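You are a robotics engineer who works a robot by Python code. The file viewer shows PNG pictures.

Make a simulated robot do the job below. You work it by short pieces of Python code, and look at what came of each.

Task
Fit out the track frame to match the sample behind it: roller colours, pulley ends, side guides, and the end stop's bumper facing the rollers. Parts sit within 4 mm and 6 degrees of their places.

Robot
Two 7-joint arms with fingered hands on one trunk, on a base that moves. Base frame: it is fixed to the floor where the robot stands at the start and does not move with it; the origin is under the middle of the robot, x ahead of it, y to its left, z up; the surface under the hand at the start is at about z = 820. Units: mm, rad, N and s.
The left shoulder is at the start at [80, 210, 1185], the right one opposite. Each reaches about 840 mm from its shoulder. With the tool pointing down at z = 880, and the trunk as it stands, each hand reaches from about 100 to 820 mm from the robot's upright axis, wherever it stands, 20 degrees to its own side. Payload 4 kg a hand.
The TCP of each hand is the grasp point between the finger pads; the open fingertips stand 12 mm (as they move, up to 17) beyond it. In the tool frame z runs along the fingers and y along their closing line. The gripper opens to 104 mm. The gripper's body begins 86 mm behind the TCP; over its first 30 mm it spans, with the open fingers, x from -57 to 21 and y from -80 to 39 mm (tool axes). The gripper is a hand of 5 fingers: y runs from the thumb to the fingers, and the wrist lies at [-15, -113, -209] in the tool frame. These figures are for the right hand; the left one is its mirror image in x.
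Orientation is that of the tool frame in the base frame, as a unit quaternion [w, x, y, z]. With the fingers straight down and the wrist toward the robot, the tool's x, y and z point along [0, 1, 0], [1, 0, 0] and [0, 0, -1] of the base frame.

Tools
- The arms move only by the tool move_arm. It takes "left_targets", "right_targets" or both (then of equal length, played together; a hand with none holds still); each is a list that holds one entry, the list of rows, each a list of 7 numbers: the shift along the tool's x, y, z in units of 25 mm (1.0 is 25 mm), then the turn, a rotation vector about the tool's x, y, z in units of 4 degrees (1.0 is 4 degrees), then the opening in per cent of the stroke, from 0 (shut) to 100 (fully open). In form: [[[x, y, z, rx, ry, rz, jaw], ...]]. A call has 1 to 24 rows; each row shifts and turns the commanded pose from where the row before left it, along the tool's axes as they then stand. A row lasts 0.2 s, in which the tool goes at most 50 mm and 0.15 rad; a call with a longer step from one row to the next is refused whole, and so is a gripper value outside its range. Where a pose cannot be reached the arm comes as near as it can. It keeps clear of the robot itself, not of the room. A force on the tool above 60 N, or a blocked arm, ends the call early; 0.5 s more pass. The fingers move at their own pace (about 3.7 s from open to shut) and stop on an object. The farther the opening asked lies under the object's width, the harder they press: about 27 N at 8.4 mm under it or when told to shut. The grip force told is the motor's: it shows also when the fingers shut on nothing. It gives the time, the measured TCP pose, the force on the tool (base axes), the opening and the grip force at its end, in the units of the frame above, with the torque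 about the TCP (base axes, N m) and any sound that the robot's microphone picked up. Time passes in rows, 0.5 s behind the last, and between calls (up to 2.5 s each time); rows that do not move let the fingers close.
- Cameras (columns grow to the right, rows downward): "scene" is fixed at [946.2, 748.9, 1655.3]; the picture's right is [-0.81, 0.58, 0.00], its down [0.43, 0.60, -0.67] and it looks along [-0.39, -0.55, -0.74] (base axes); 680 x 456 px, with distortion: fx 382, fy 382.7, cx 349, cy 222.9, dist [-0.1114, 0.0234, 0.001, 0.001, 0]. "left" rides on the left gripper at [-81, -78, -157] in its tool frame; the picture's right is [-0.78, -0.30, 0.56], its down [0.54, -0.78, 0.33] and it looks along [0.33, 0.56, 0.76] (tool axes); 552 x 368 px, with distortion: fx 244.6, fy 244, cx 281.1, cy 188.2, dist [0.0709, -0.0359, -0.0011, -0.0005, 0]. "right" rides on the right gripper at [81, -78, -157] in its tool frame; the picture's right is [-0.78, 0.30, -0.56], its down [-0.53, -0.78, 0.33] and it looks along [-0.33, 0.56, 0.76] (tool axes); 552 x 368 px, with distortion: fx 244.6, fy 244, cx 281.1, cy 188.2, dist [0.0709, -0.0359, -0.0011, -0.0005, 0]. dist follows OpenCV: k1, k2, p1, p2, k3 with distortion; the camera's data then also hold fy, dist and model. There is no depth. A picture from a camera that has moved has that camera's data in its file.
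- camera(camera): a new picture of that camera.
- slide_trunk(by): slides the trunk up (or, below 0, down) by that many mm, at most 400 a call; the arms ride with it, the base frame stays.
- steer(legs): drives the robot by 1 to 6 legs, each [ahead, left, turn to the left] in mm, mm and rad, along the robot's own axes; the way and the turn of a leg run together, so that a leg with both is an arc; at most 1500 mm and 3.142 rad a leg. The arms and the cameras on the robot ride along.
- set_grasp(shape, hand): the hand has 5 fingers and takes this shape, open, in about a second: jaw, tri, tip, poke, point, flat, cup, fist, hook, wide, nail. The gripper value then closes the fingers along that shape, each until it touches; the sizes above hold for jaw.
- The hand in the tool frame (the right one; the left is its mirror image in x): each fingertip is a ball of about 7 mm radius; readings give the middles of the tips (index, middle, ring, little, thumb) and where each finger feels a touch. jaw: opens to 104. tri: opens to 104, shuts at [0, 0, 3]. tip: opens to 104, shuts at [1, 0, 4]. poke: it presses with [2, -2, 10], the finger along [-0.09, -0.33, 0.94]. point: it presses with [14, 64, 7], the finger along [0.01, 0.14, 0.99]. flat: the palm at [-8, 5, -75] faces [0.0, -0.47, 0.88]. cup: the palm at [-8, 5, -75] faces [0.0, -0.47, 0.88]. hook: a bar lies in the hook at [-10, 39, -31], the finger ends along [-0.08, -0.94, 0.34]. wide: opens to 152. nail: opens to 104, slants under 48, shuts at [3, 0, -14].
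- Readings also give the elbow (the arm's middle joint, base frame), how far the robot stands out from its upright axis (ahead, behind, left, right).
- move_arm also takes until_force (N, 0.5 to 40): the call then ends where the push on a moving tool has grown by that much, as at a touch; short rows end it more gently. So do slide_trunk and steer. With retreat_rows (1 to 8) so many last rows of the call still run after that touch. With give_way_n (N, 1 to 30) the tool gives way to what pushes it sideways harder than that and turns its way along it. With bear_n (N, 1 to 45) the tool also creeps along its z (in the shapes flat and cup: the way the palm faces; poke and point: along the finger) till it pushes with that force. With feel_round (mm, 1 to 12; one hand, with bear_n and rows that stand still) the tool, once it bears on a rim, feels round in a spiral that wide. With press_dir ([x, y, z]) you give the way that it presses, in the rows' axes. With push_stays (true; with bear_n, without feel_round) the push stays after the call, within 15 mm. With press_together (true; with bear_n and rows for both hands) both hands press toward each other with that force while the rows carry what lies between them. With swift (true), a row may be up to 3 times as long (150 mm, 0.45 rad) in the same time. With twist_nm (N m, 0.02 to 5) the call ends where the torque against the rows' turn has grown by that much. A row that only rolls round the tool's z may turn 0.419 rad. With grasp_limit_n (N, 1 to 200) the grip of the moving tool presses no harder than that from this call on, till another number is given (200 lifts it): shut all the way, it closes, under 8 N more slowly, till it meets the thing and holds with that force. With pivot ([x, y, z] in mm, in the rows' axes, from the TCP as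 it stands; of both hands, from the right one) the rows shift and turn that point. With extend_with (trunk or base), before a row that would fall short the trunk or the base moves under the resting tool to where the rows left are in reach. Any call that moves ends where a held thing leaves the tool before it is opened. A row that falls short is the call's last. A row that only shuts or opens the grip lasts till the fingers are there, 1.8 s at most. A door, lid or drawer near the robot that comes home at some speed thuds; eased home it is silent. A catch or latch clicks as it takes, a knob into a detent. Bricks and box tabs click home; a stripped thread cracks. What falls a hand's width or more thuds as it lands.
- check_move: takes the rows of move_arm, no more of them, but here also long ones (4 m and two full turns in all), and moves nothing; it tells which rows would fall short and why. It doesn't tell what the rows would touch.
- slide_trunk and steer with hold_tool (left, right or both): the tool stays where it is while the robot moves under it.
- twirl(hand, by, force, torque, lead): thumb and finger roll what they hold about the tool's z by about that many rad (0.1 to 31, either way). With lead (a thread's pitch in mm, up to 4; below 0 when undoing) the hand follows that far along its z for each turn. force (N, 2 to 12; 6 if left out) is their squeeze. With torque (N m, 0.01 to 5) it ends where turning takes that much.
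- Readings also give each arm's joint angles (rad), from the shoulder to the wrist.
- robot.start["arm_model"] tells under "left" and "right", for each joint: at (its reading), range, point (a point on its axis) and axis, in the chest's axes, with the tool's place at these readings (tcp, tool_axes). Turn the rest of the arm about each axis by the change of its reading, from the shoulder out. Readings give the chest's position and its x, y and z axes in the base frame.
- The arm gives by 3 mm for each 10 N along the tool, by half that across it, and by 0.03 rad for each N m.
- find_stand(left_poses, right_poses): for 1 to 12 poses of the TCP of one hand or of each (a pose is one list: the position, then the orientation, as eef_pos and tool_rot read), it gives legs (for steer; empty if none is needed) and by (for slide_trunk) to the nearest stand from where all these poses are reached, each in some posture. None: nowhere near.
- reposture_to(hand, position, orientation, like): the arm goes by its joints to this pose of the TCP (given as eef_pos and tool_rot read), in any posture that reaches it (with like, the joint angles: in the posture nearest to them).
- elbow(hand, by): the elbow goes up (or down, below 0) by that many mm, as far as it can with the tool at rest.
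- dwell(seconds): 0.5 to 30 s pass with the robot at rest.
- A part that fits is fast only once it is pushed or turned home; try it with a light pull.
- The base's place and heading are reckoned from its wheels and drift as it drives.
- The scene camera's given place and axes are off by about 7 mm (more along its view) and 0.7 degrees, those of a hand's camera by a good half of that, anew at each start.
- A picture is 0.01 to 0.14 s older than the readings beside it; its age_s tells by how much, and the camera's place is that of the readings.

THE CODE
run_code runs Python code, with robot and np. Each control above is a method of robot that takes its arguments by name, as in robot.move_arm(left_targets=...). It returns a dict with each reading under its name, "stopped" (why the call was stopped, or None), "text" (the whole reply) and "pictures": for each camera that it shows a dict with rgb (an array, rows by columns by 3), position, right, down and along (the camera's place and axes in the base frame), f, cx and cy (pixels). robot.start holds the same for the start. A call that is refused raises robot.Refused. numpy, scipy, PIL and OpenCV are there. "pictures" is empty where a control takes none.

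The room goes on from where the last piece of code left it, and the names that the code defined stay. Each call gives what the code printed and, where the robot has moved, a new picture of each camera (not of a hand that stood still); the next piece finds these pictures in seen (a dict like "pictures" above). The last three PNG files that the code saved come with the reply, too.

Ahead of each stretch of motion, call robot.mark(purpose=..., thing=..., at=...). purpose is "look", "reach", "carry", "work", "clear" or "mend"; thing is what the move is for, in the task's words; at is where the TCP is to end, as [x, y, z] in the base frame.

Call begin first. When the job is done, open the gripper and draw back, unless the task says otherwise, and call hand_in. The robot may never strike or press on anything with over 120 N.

Request:
begin()

```text
The code runs in /workdir/runs/start0.
t: 0.0
left_eef_pos: [429.0, 161.1, 1156.6]
left_tool_rot: [-0.001, 0.707, 0.707, -0.001]
left_force: [0.0, -0.4, 0.1]
left_moment: [0.01, 0.0, 0.01]
left_grip_width: 103.6
left_gripper_force: 0.1
left_shape: jaw
left_fingertips: [[-5.9, 57.3, 2.4], [10.9, 59.3, 4.5], [27.8, 59.7, 0.3], [43.2, 57.2, -18.2], [0.0, -59.0, 1.8]]
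left_joint angles: [0.714, 1.623, -0.799, 1.979, 1.274, -2.014, 1.04]
left_elbow: [296.0, 416.3, 1189.0]
right_eef_pos: [480.5, -317.2, 1156.5]
right_tool_rot: [0.0, 0.707, 0.707, 0.0]
right_force: [0.4, 0.1, 0.6]
right_moment: [0.01, -0.03, 0.0]
right_grip_width: 103.7
right_gripper_force: 0.0
right_shape: jaw
right_fingertips: [[5.8, 58.0, 2.9], [-11.4, 58.7, 4.3], [-27.8, 58.9, 0.3], [-43.0, 57.3, -18.7], [-0.3, -59.2, 2.5]]
right_joint angles: [0.899, 1.377, -0.564, 1.733, 1.038, -2.014, 0.37]
right_elbow: [253.5, -445.1, 1110.7]
trunk travel left (down, up): [-560.0, 280.0]
robot x, y, heading: [-1.4, 2.6, -0.001]
stands out: [556.0, 270.0, 491.0, 519.0]
chest position: [3.3, -0.3, 1184.6]
chest axes: [[1.0, 0.0, -0.0026], [0.0, 1.0, 0.0003], [0.0026, -0.0003, 1.0]]
at 0 s; pictures: scene, right, left
```

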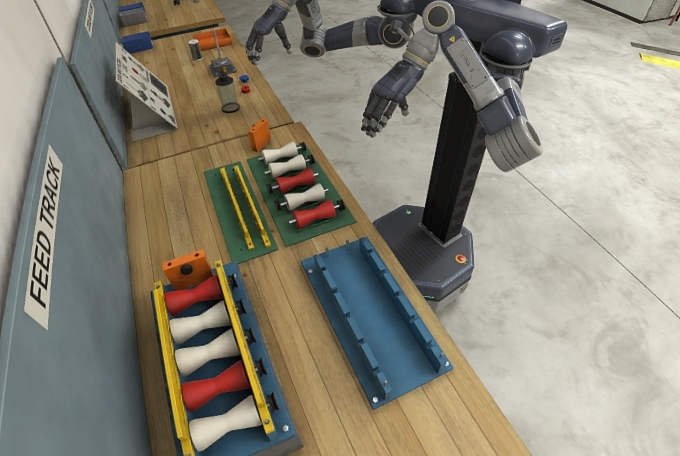

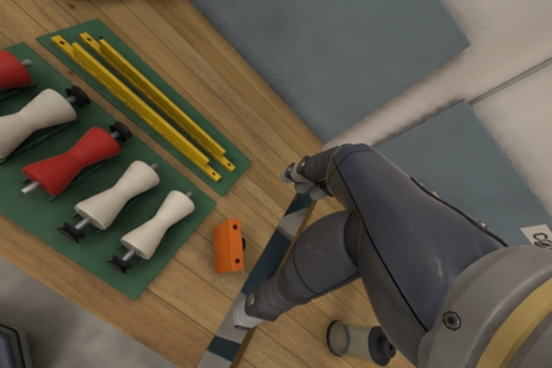

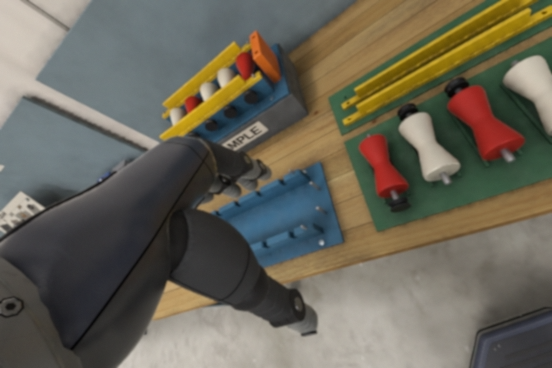

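```python
import cv2, os
from PIL import Image
print(os.getcwd())
st=robot.start
print(st.keys())
for k,p in st['pictures'].items():
    print(k,{a:(b if a!='rgb' else b.shape) for a,b in p.items()})
print(st['arm_model'])
def save(img,name,s=2,box=None):
    if box is not None:
        img=img[box[1]:box[3],box[0]:box[2]]
    im=cv2.resize(np.ascontiguousarray(img),None,fx=s,fy=s,interpolation=cv2.INTER_CUBIC)
    Image.fromarray(im).save(name)
P0=st['pictures']
save(P0['scene']['rgb'],'a.png',4,(130,230,330,456))
save(P0['scene']['rgb'],'b.png',5,(190,105,370,275))
save(P0['scene']['rgb'],'c.png',5,(285,225,465,420))
```

```text
/workdir/runs/start0
dict_keys(['stopped', 'text', 't', 'left_eef_pos', 'left_tool_rot', 'left_force', 'left_moment', 'left_grip_width', 'left_gripper_force', 'left_shape', 'left_fingertips', 'left_joint angles', 'left_elbow', 'right_eef_pos', 'right_tool_rot', 'right_force', 'right_moment', 'right_grip_width', 'right_gripper_force', 'right_shape', 'right_fingertips', 'right_joint angles', 'right_elbow', 'trunk travel left (down, up)', 'robot x, y, heading', 'stands out', 'chest position', 'chest axes', 'pictures', 'arm_model'])
scene {'position': array([ 946.2,  748.9, 1655.3]), 'right': array([-0.8133,  0.5819,  0.    ]), 'down': array([ 0.4303,  0.6014, -0.6732]), 'along': array([-0.3918, -0.5475, -0.7394]), 'f': 382.0, 'cx': 349.0, 'cy': 222.9, 'fy': 382.7, 'dist': array([-0.1114,  0.0234,  0.001 ,  0.001 ,  0.    ]), 'model': 'radial', 'age_s': 0.044, 'rgb': (456, 680, 3)}
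right {'position': array([ 402. , -236.2, 1313.7]), 'right': array([ 0.2961, -0.7754,  0.5578]), 'down': array([-0.7769, -0.5352, -0.3315]), 'along': array([ 0.5556, -0.3353, -0.7609]), 'f': 244.6, 'cx': 281.1, 'cy': 188.2, 'fy': 244.0, 'dist': array([ 0.0709, -0.0359, -0.0011, -0.0005,  0.    ]), 'model': 'radial', 'age_s': 0.034, 'rgb': (368, 552, 3)}
left {'position': array([ 350.4,   80. , 1313.3]), 'right': array([-0.2959, -0.7765, -0.5563]), 'down': array([-0.777 ,  0.5345, -0.3327]), 'along': array([ 0.5556,  0.3338, -0.7614]), 'f': 244.6, 'cx': 281.1, 'cy': 188.2, 'fy': 244.0, 'dist': array([ 0.0709, -0.0359, -0.0011, -0.0005,  0.    ]), 'model': 'radial', 'age_s': 0.032, 'rgb': (368, 552, 3)}
{'left': {'at': [0.71454, 1.62385, -0.79971, 1.97885, 1.27426, -2.01394, 1.04004], 'range': [[-1.8675, 1.8675], [-1.15192, 2.16421], [-2.56563, 2.56563], [0.03491, 2.56563], [-2.86234, 2.86234], [-2.00713, 2.00713], [-3.00197, 3.00197]], 'point': [[76.8, 210.4, 70.2], [77.0, 210.4, 0.2], [144.8, 269.3, 5.2], [294.4, 418.0, 2.7], [287.1, 335.7, 55.5], [308.5, 176.8, 181.6], [350.8, 176.8, 125.9]], 'axis': [[-0.0026, 0.0003, 1.0], [0.6553, -0.7554, 0.0019], [-0.7542, -0.6544, -0.0548], [0.4873, -0.5017, -0.7147], [-0.1048, 0.779, -0.6182], [-0.6867, -0.5063, -0.5216], [-0.605, 0.0002, 0.7962]], 'slides': [False, False, False, False, False, False, False], 'tcp': [422.8, 161.8, -27.1], 'tool_axes': [[0.0, 1.0, -0.0002], [1.0, 0.0, 0.004], [0.004, -0.0002, -1.0]]}, 'right': {'at': [0.89867, 1.37759, -0.56322, 1.73294, 1.03847, -2.01376, 0.37036], 'range': [[-1.8675, 1.8675], [-1.15192, 2.16421], [-2.56563, 2.56563], [0.03491, 2.56563], [-2.86234, 2.86234], [-2.00713, 2.00713], [-3.00197, 3.00197]], 'point': [[76.8, -209.6, 70.4], [77.0, -209.6, 0.4], [132.0, -278.7, -16.8], [250.1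, -444.1, -73.3], [275.8, -398.2, 9.4], [359.7, -331.5, 183.0], [402.1, -331.6, 127.3]], 'axis': [[0.0026, -0.0003, -1.0], [-0.7825, -0.6226, -0.0018], [0.6115, -0.768, -0.1902], [-0.5992, -0.6065, 0.5227], [0.4113, 0.327, 0.8509], [0.2879, -0.9323, 0.2191], [0.605, -0.0003, -0.7962]], 'slides': [False, False, False, False, False, False, False], 'tcp': [474.0, -316.6, -25.8], 'tool_axes': [[0.0003, 1.0, -0.0001], [1.0, -0.0003, 0.0041], [0.0041, -0.0002, -1.0]]}}
at 0 s; pictures: a.png, b.png, c.png
```

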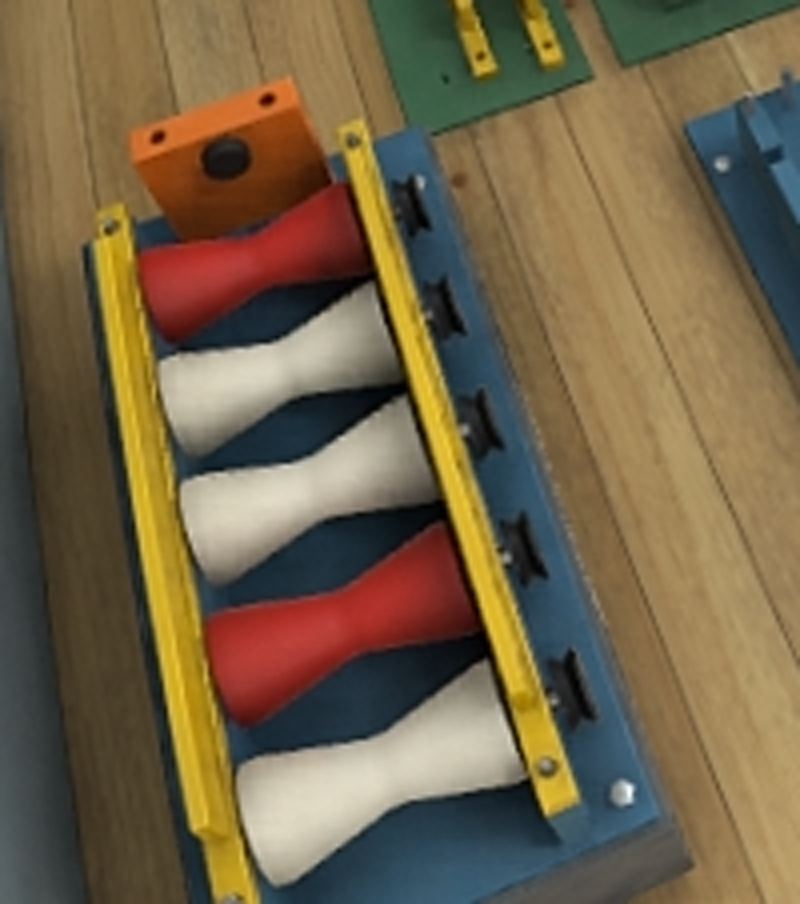

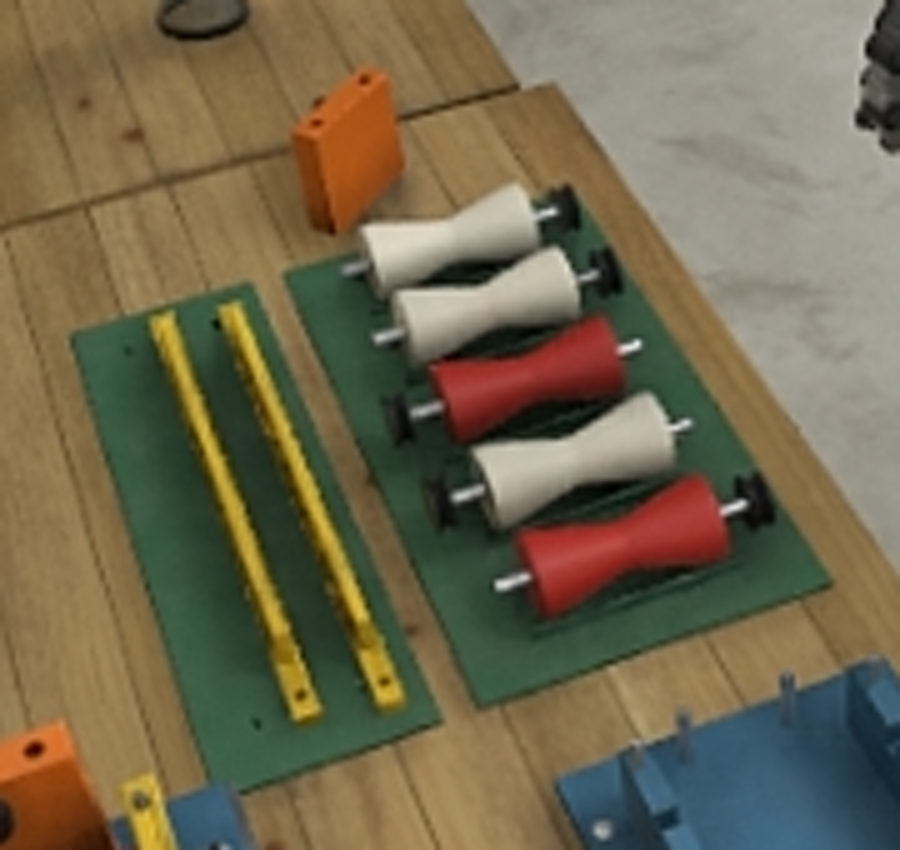

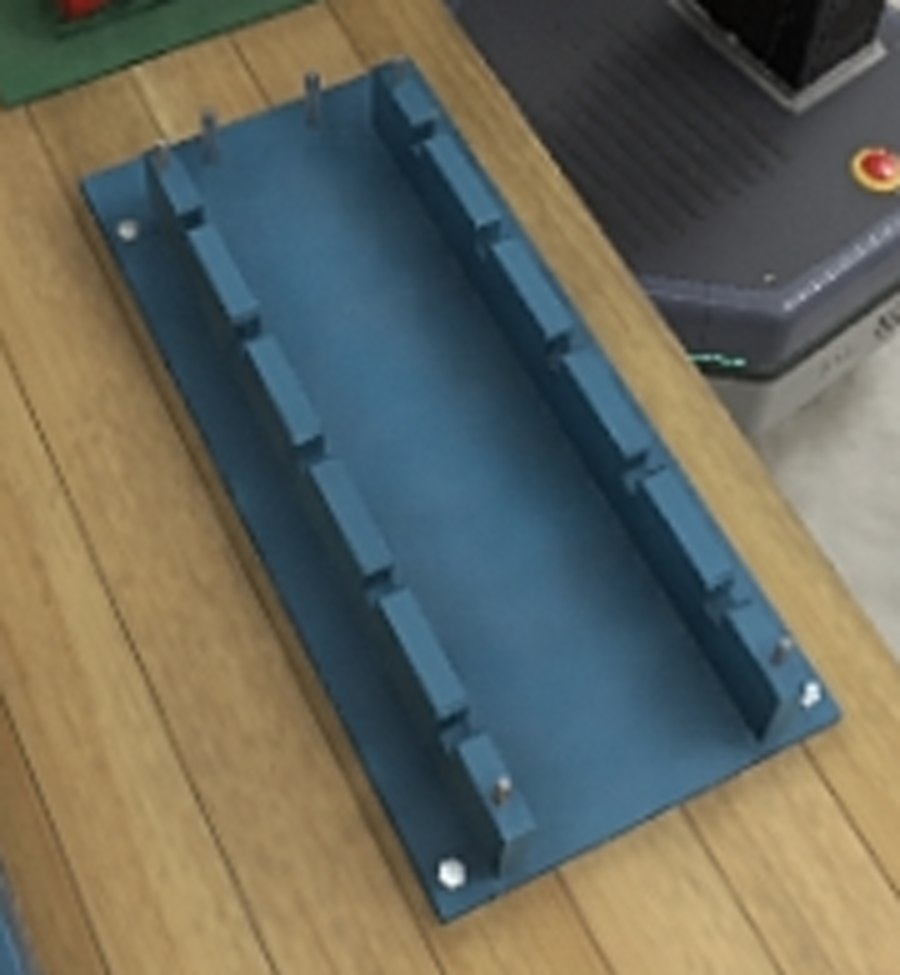

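```python
def shot(cam,n=6):
    ims=[];p=None
    for i in range(n):
        r=robot.camera(camera=cam)
        p=r['pictures'][cam]
        ims.append(p['rgb'].astype(np.float32))
    q=dict(p); q['rgb']=np.clip(np.mean(ims,0),0,255).astype(np.uint8); q['f32']=np.mean(ims,0)
    print(cam,'noise',np.std(ims,0).mean(), r.get('t'))
    return q
S0=shot('scene',8);L0=shot('left',8);R0=shot('right',8)
save(L0['rgb'],'a.png',3)
save(R0['rgb'],'b.png',3)
save(S0['rgb'],'c.png',2.4)
```

```text
scene noise 0.72629833 None
left noise 3.8538218 None
right noise 3.2393906 None
at 0 s; pictures: a.png, b.png, c.png
```

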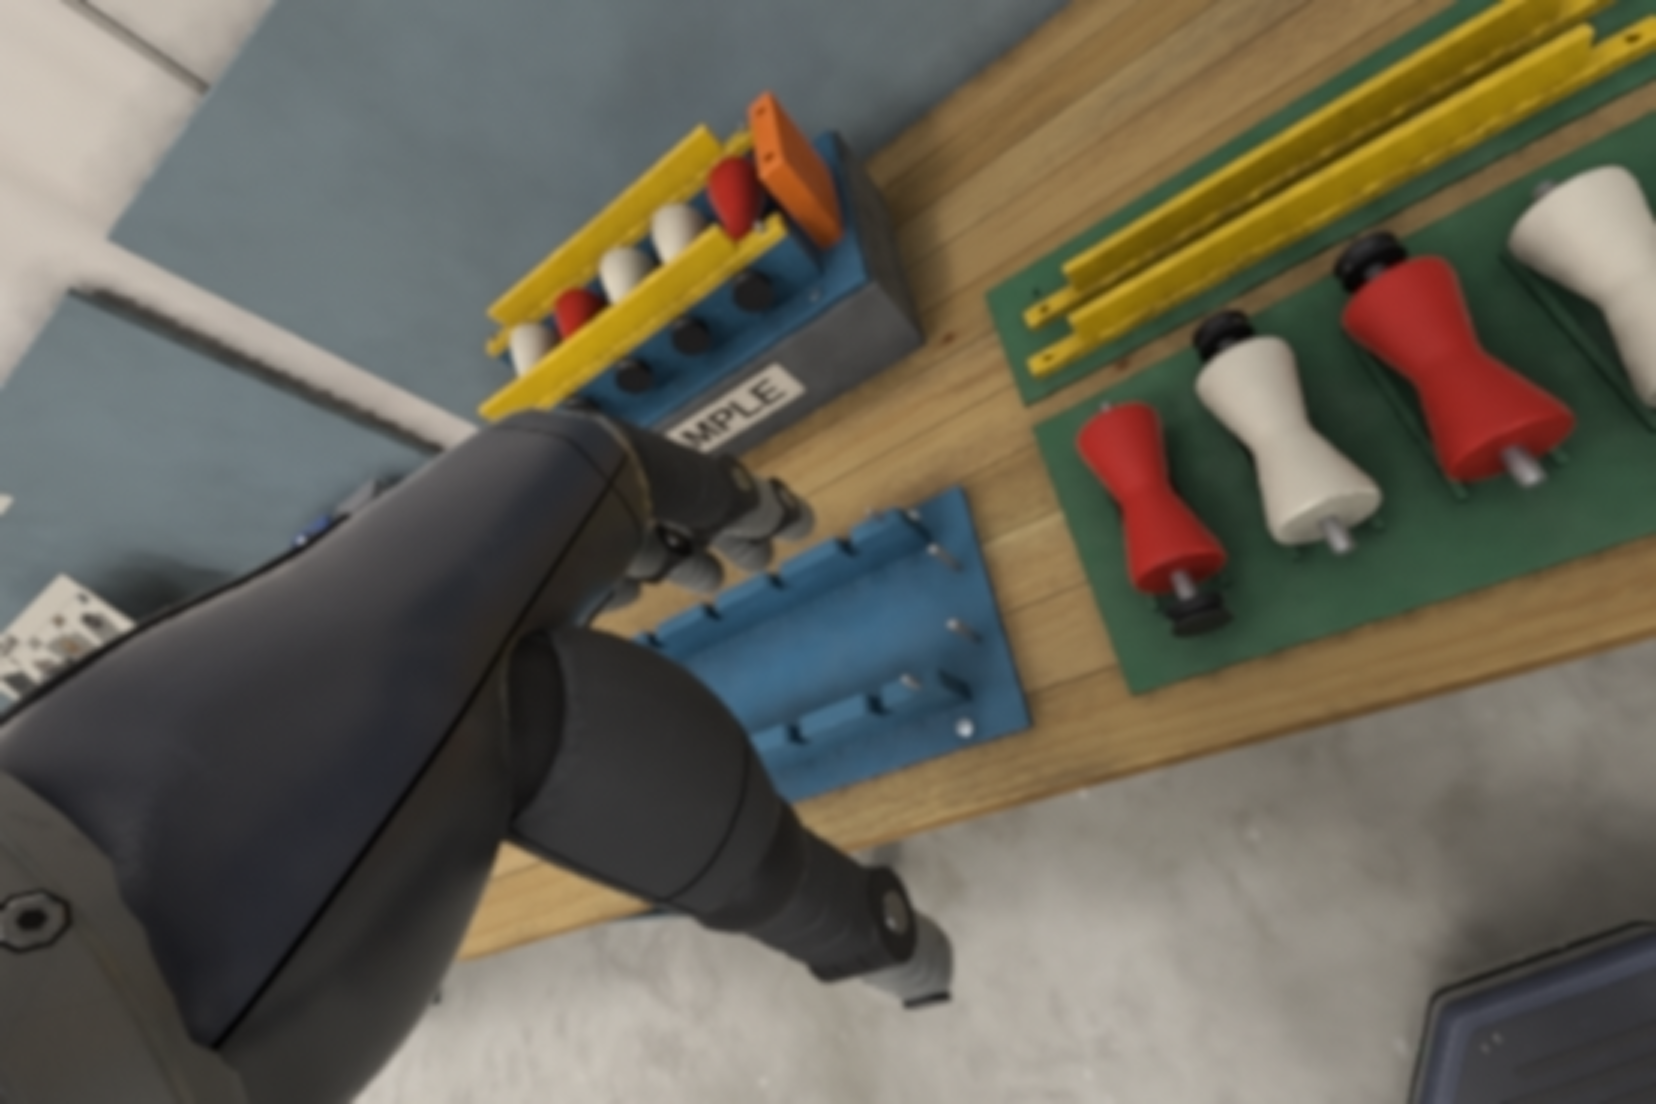

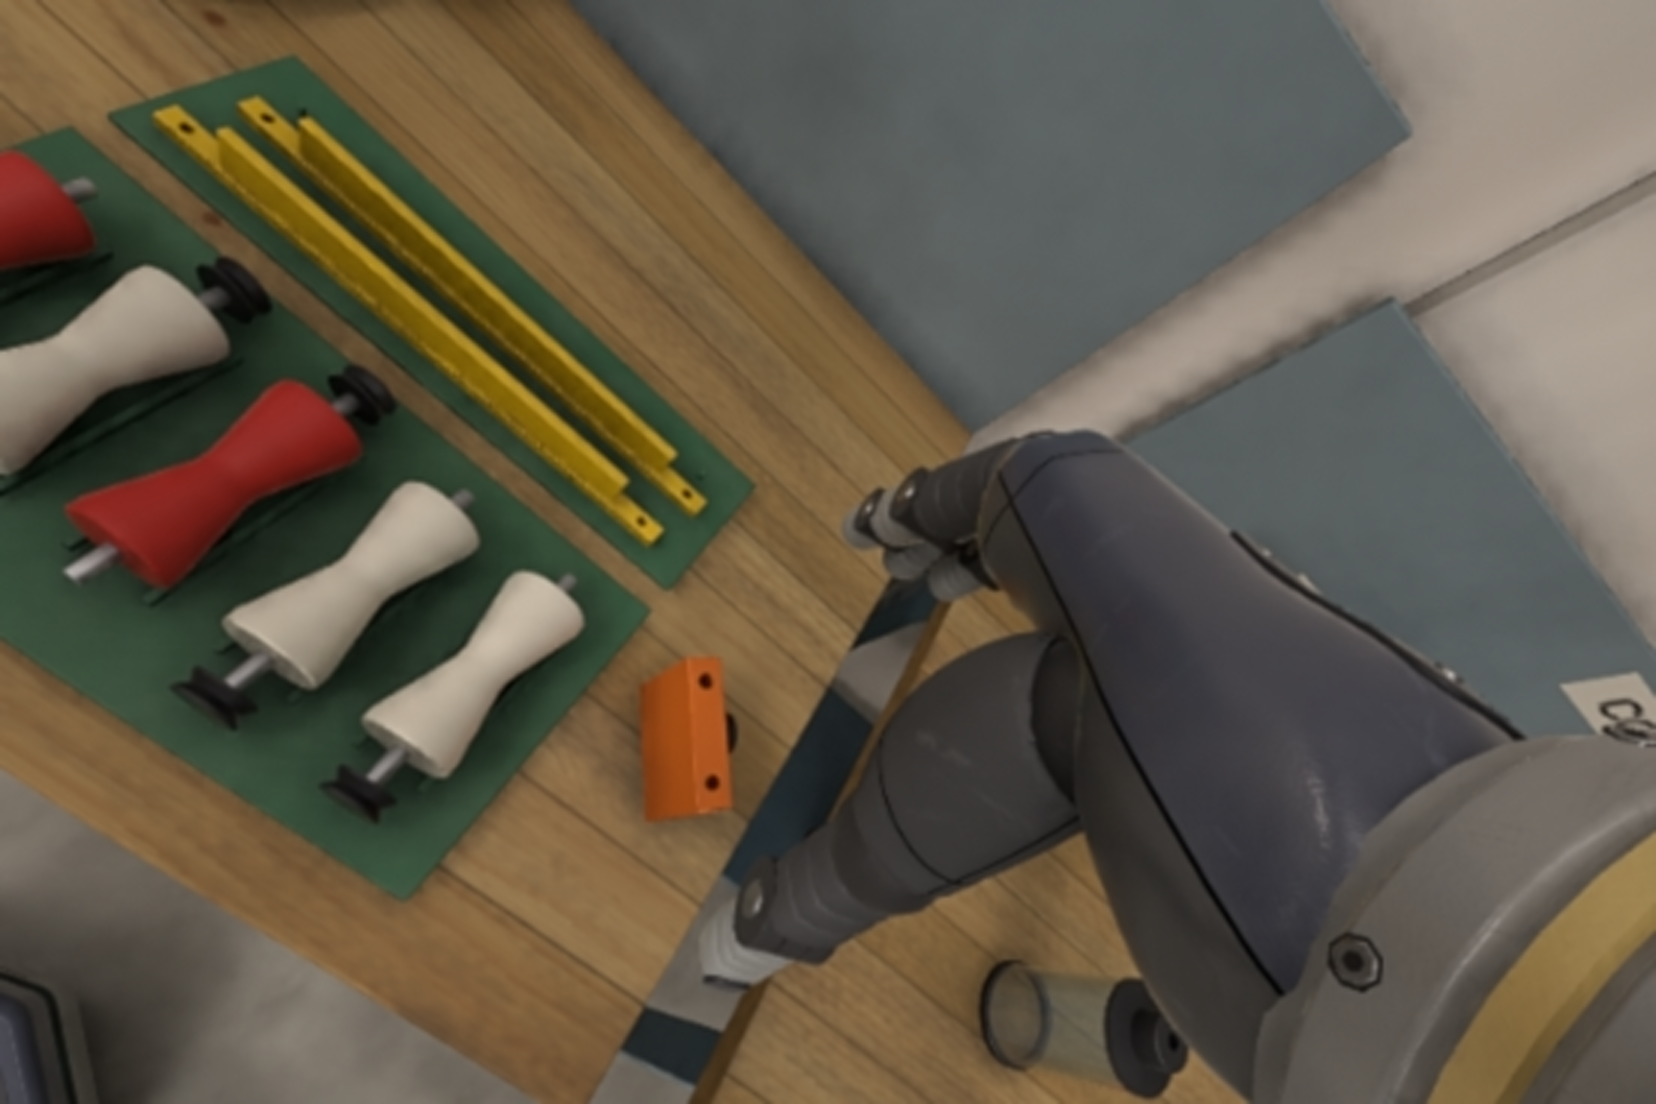

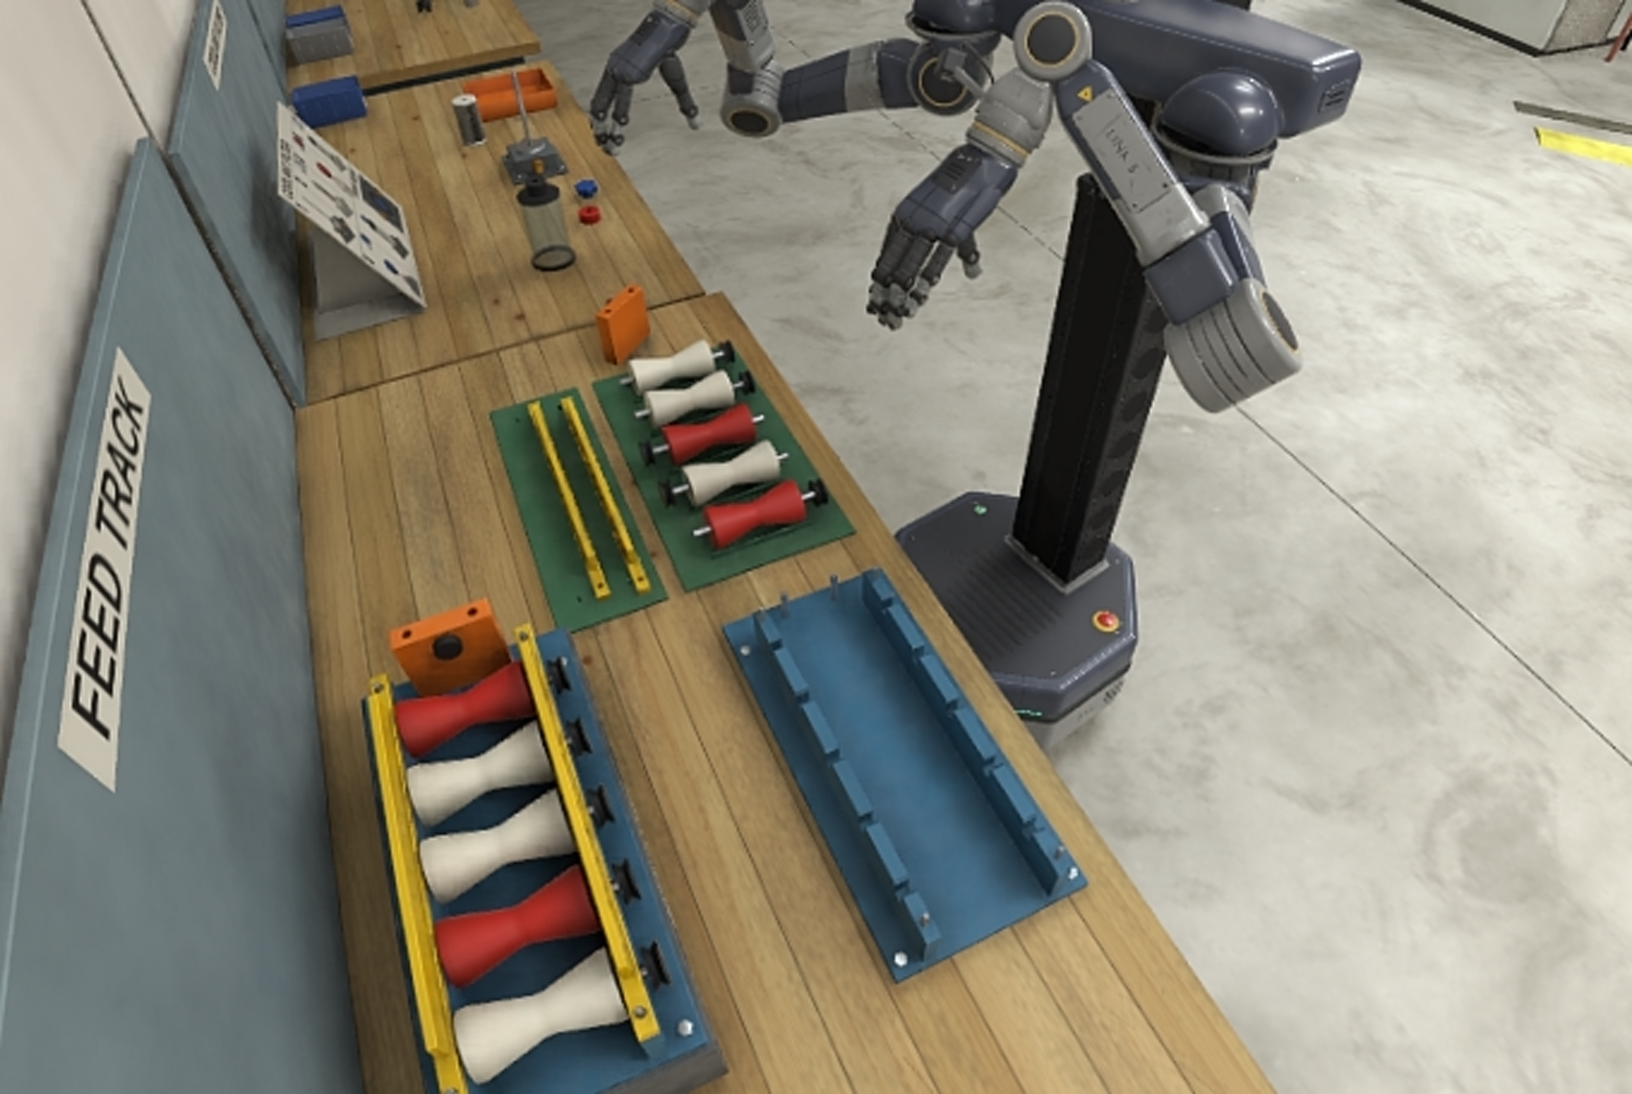

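```python
from scipy.spatial.transform import Rotation as Rot
from scipy.optimize import least_squares
from PIL import ImageDraw
def Rc(p): return np.array([p['right'],p['down'],p['along']],float)
def K(p): return np.array([[p['f'],0,p['cx']],[0,p['fy'],p['cy']],[0,0,1.]])
def proj(p,X):
    X=np.atleast_2d(np.array(X,float)); c=(X-p['position'])@Rc(p).T
    x=c[:,0]/c[:,2];y=c[:,1]/c[:,2];k1,k2,p1,p2,k3=p['dist'];r2=x*x+y*y
    g=1+k1*r2+k2*r2*r2+k3*r2**3
    xd=x*g+2*p1*x*y+p2*(r2+2*x*x); yd=y*g+p1*(r2+2*y*y)+2*p2*x*y
    return np.c_[p['f']*xd+p['cx'],p['fy']*yd+p['cy']]
def ray(p,uv):
    u=cv2.undistortPointsIter(np.array([[uv]],float),K(p),np.array(p['dist'],float),None,None,(cv2.TERM_CRITERIA_COUNT|cv2.TERM_CRITERIA_EPS,100,1e-9))[0,0]
    d=np.array([u[0],u[1],1.])@Rc(p); return d/np.linalg.norm(d)
def onz(p,uv,z):
    d=ray(p,uv); return p['position']+d*(z-p['position'][2])/d[2]
def tri(obs):
    A=np.zeros((3,3));b=np.zeros(3)
    for p,uv in obs:
        d=ray(p,uv);M=np.eye(3)-np.outer(d,d);A+=M;b+=M@p['position']
    X=np.linalg.solve(A,b)
    return X,[np.round(proj(p,X)[0]-uv,1) for p,uv in obs]
def crop(p,name,box,s=8,pts=None,lines=None,gain=1.0,gamma=1.0,step=10):
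    img=p['f32'] if 'f32' in p else p['rgb'].astype(np.float32)
    x0,y0,x1,y1=box
    x0=max(0,int(x0));y0=max(0,int(y0));x1=min(img.shape[1],int(x1));y1=min(img.shape[0],int(y1))
    im=cv2.resize(np.ascontiguousarray(img[y0:y1,x0:x1]),None,fx=s,fy=s,interpolation=cv2.INTER_CUBIC)
    im=np.clip(255*(np.clip(im*gain,0,255)/255)**gamma,0,255).astype(np.uint8)
    I=Image.fromarray(im);d=ImageDraw.Draw(I)
    T=lambda u,v:((u-x0+.5)*s-.5,(v-y0+.5)*s-.5)
    for u in range((x0//step+1)*step,x1,step):
        a=T(u,0)[0];d.line([(a,0),(a,8)],fill=(255,255,255));d.text((a+2,8),str(u),fill=(255,255,255))
    for v in range((y0//step+1)*step,y1,step):
        a=T(0,v)[1];d.line([(0,a),(8,a)],fill=(255,255,255));d.text((10,a-5),str(v),fill=(255,255,255))
    if pts is not None:
        for u,v in proj(p,pts):
            a,b=T(u,v);d.line([(a-5,b),(a+5,b)],fill=(255,0,255));d.line([(a,b-5),(a,b+5)],fill=(255,0,255))
    if lines is not None:
        for L in lines:
            L=np.array(L,float); Q=np.vstack([np.linspace(L[i],L[i+1],8) for i in range(len(L)-1)])
            d.line([T(u,v) for u,v in proj(p,Q)],fill=(0,255,0),width=1)
    I.save(name)
def un(box,s,xy): return np.array([(xy[0]+.5)/s-.5+box[0],(xy[1]+.5)/s-.5+box[1]])
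np.set_printoptions(precision=2,suppress=True)
crop(S0,'a.png',(195,110,365,275),8)
crop(L0,'b.png',(200,80,420,280),7)
crop(R0,'c.png',(0,10,260,305),5)
```

```text
at 0 s; pictures: a.png, b.png, c.png
```

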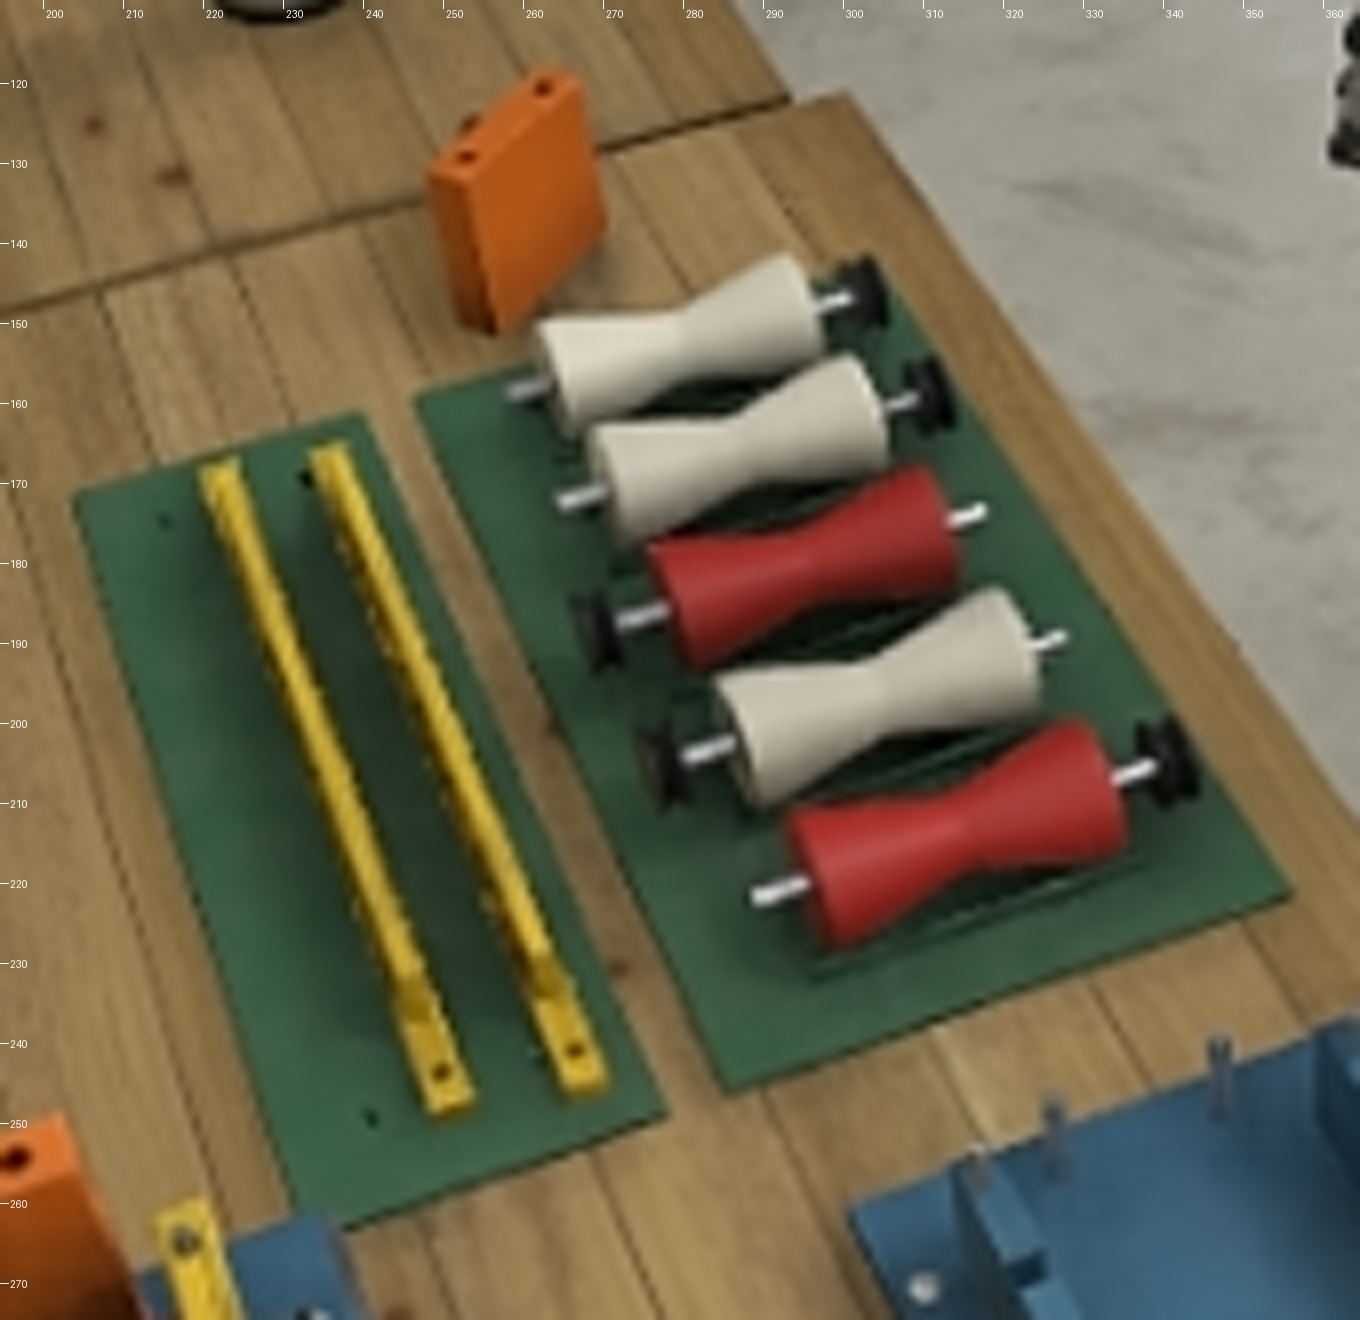

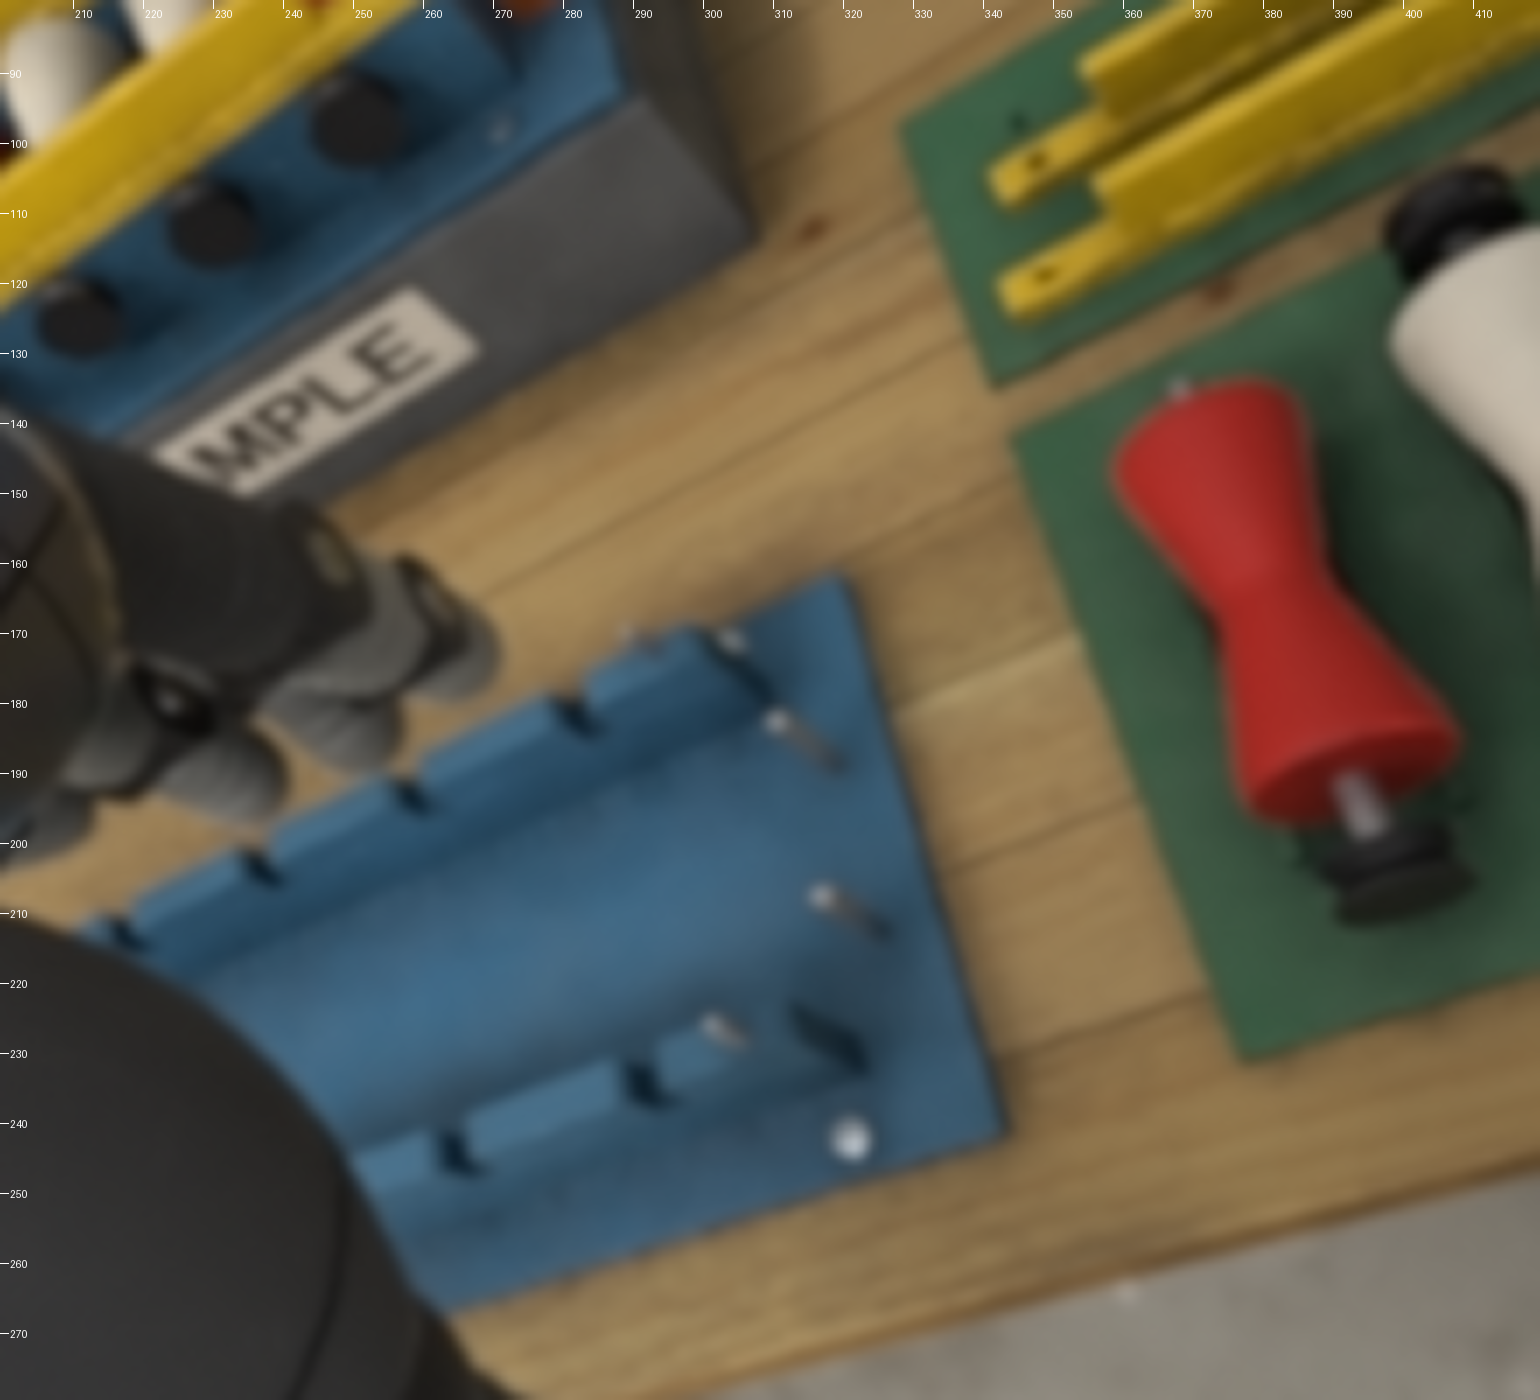

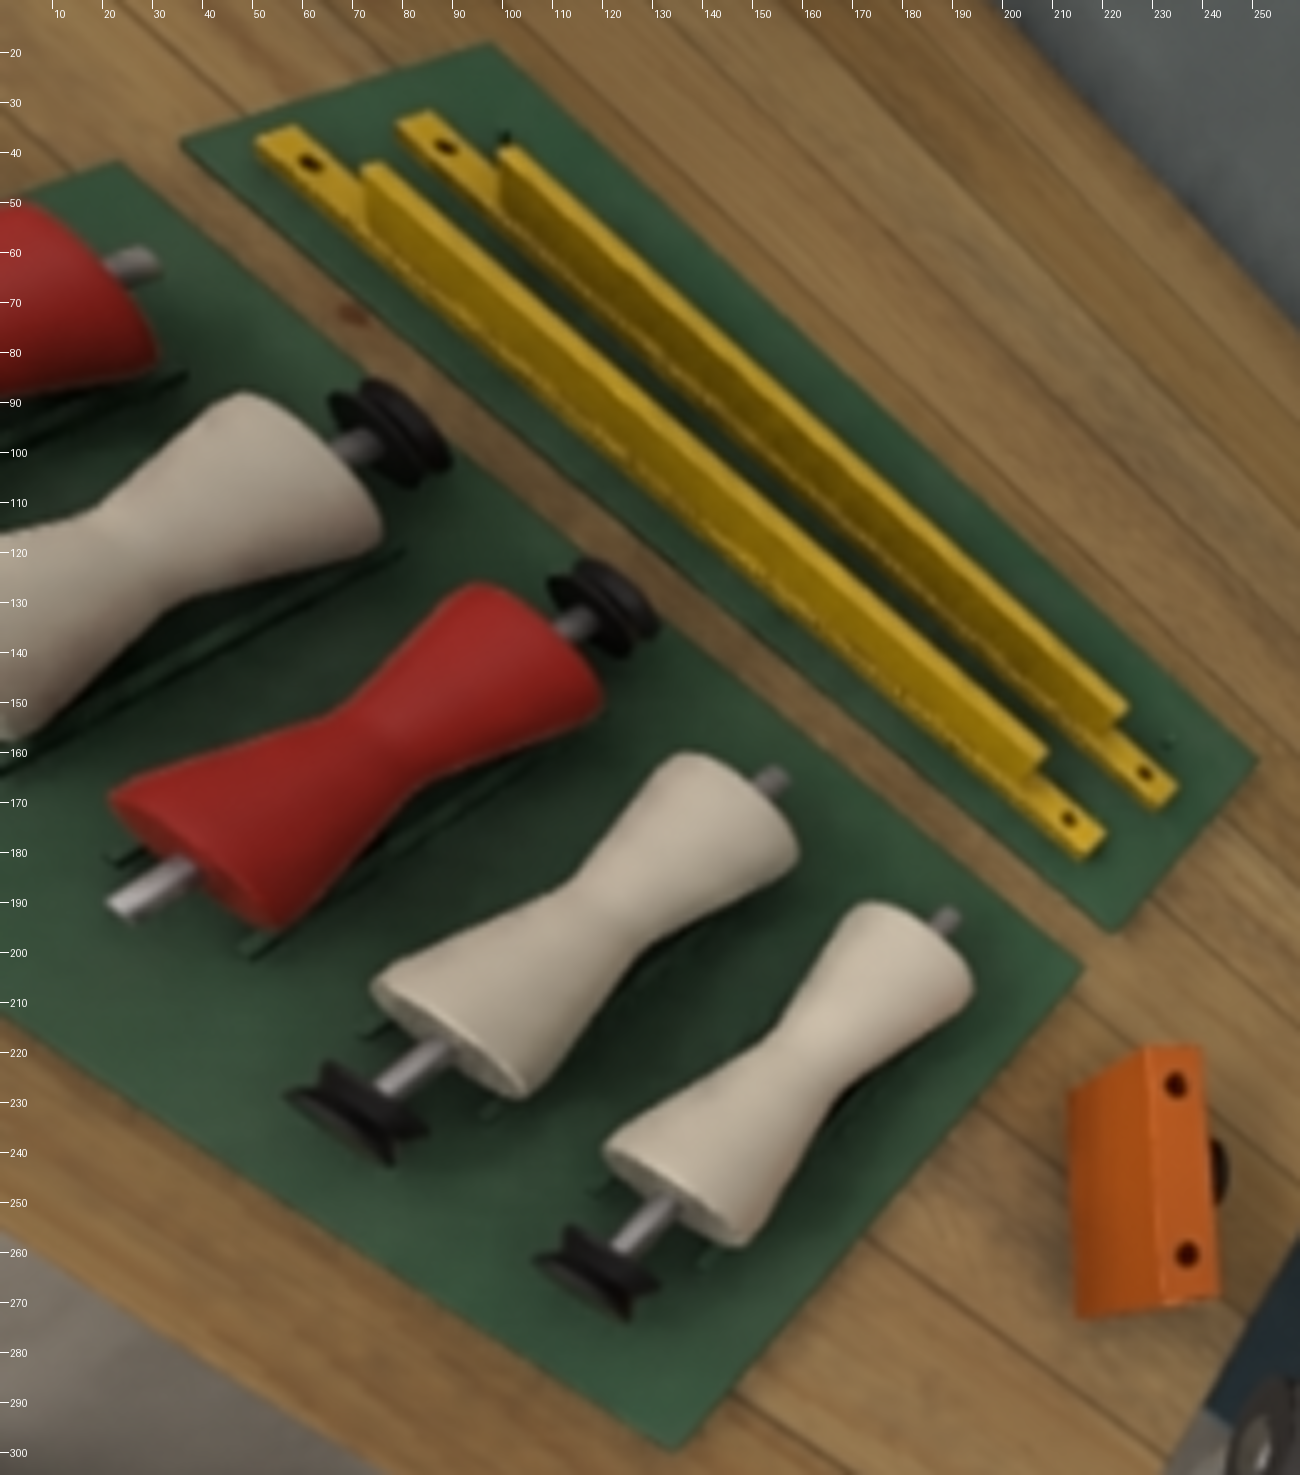

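```python
crop(S0,'a.png',(295,230,460,415),8,gain=1.3)
crop(L0,'b.png',(380,0,552,200),7)
crop(L0,'c.png',(150,20,320,160),8)
```

```text
at 0 s; pictures: a.png, b.png, c.png
```

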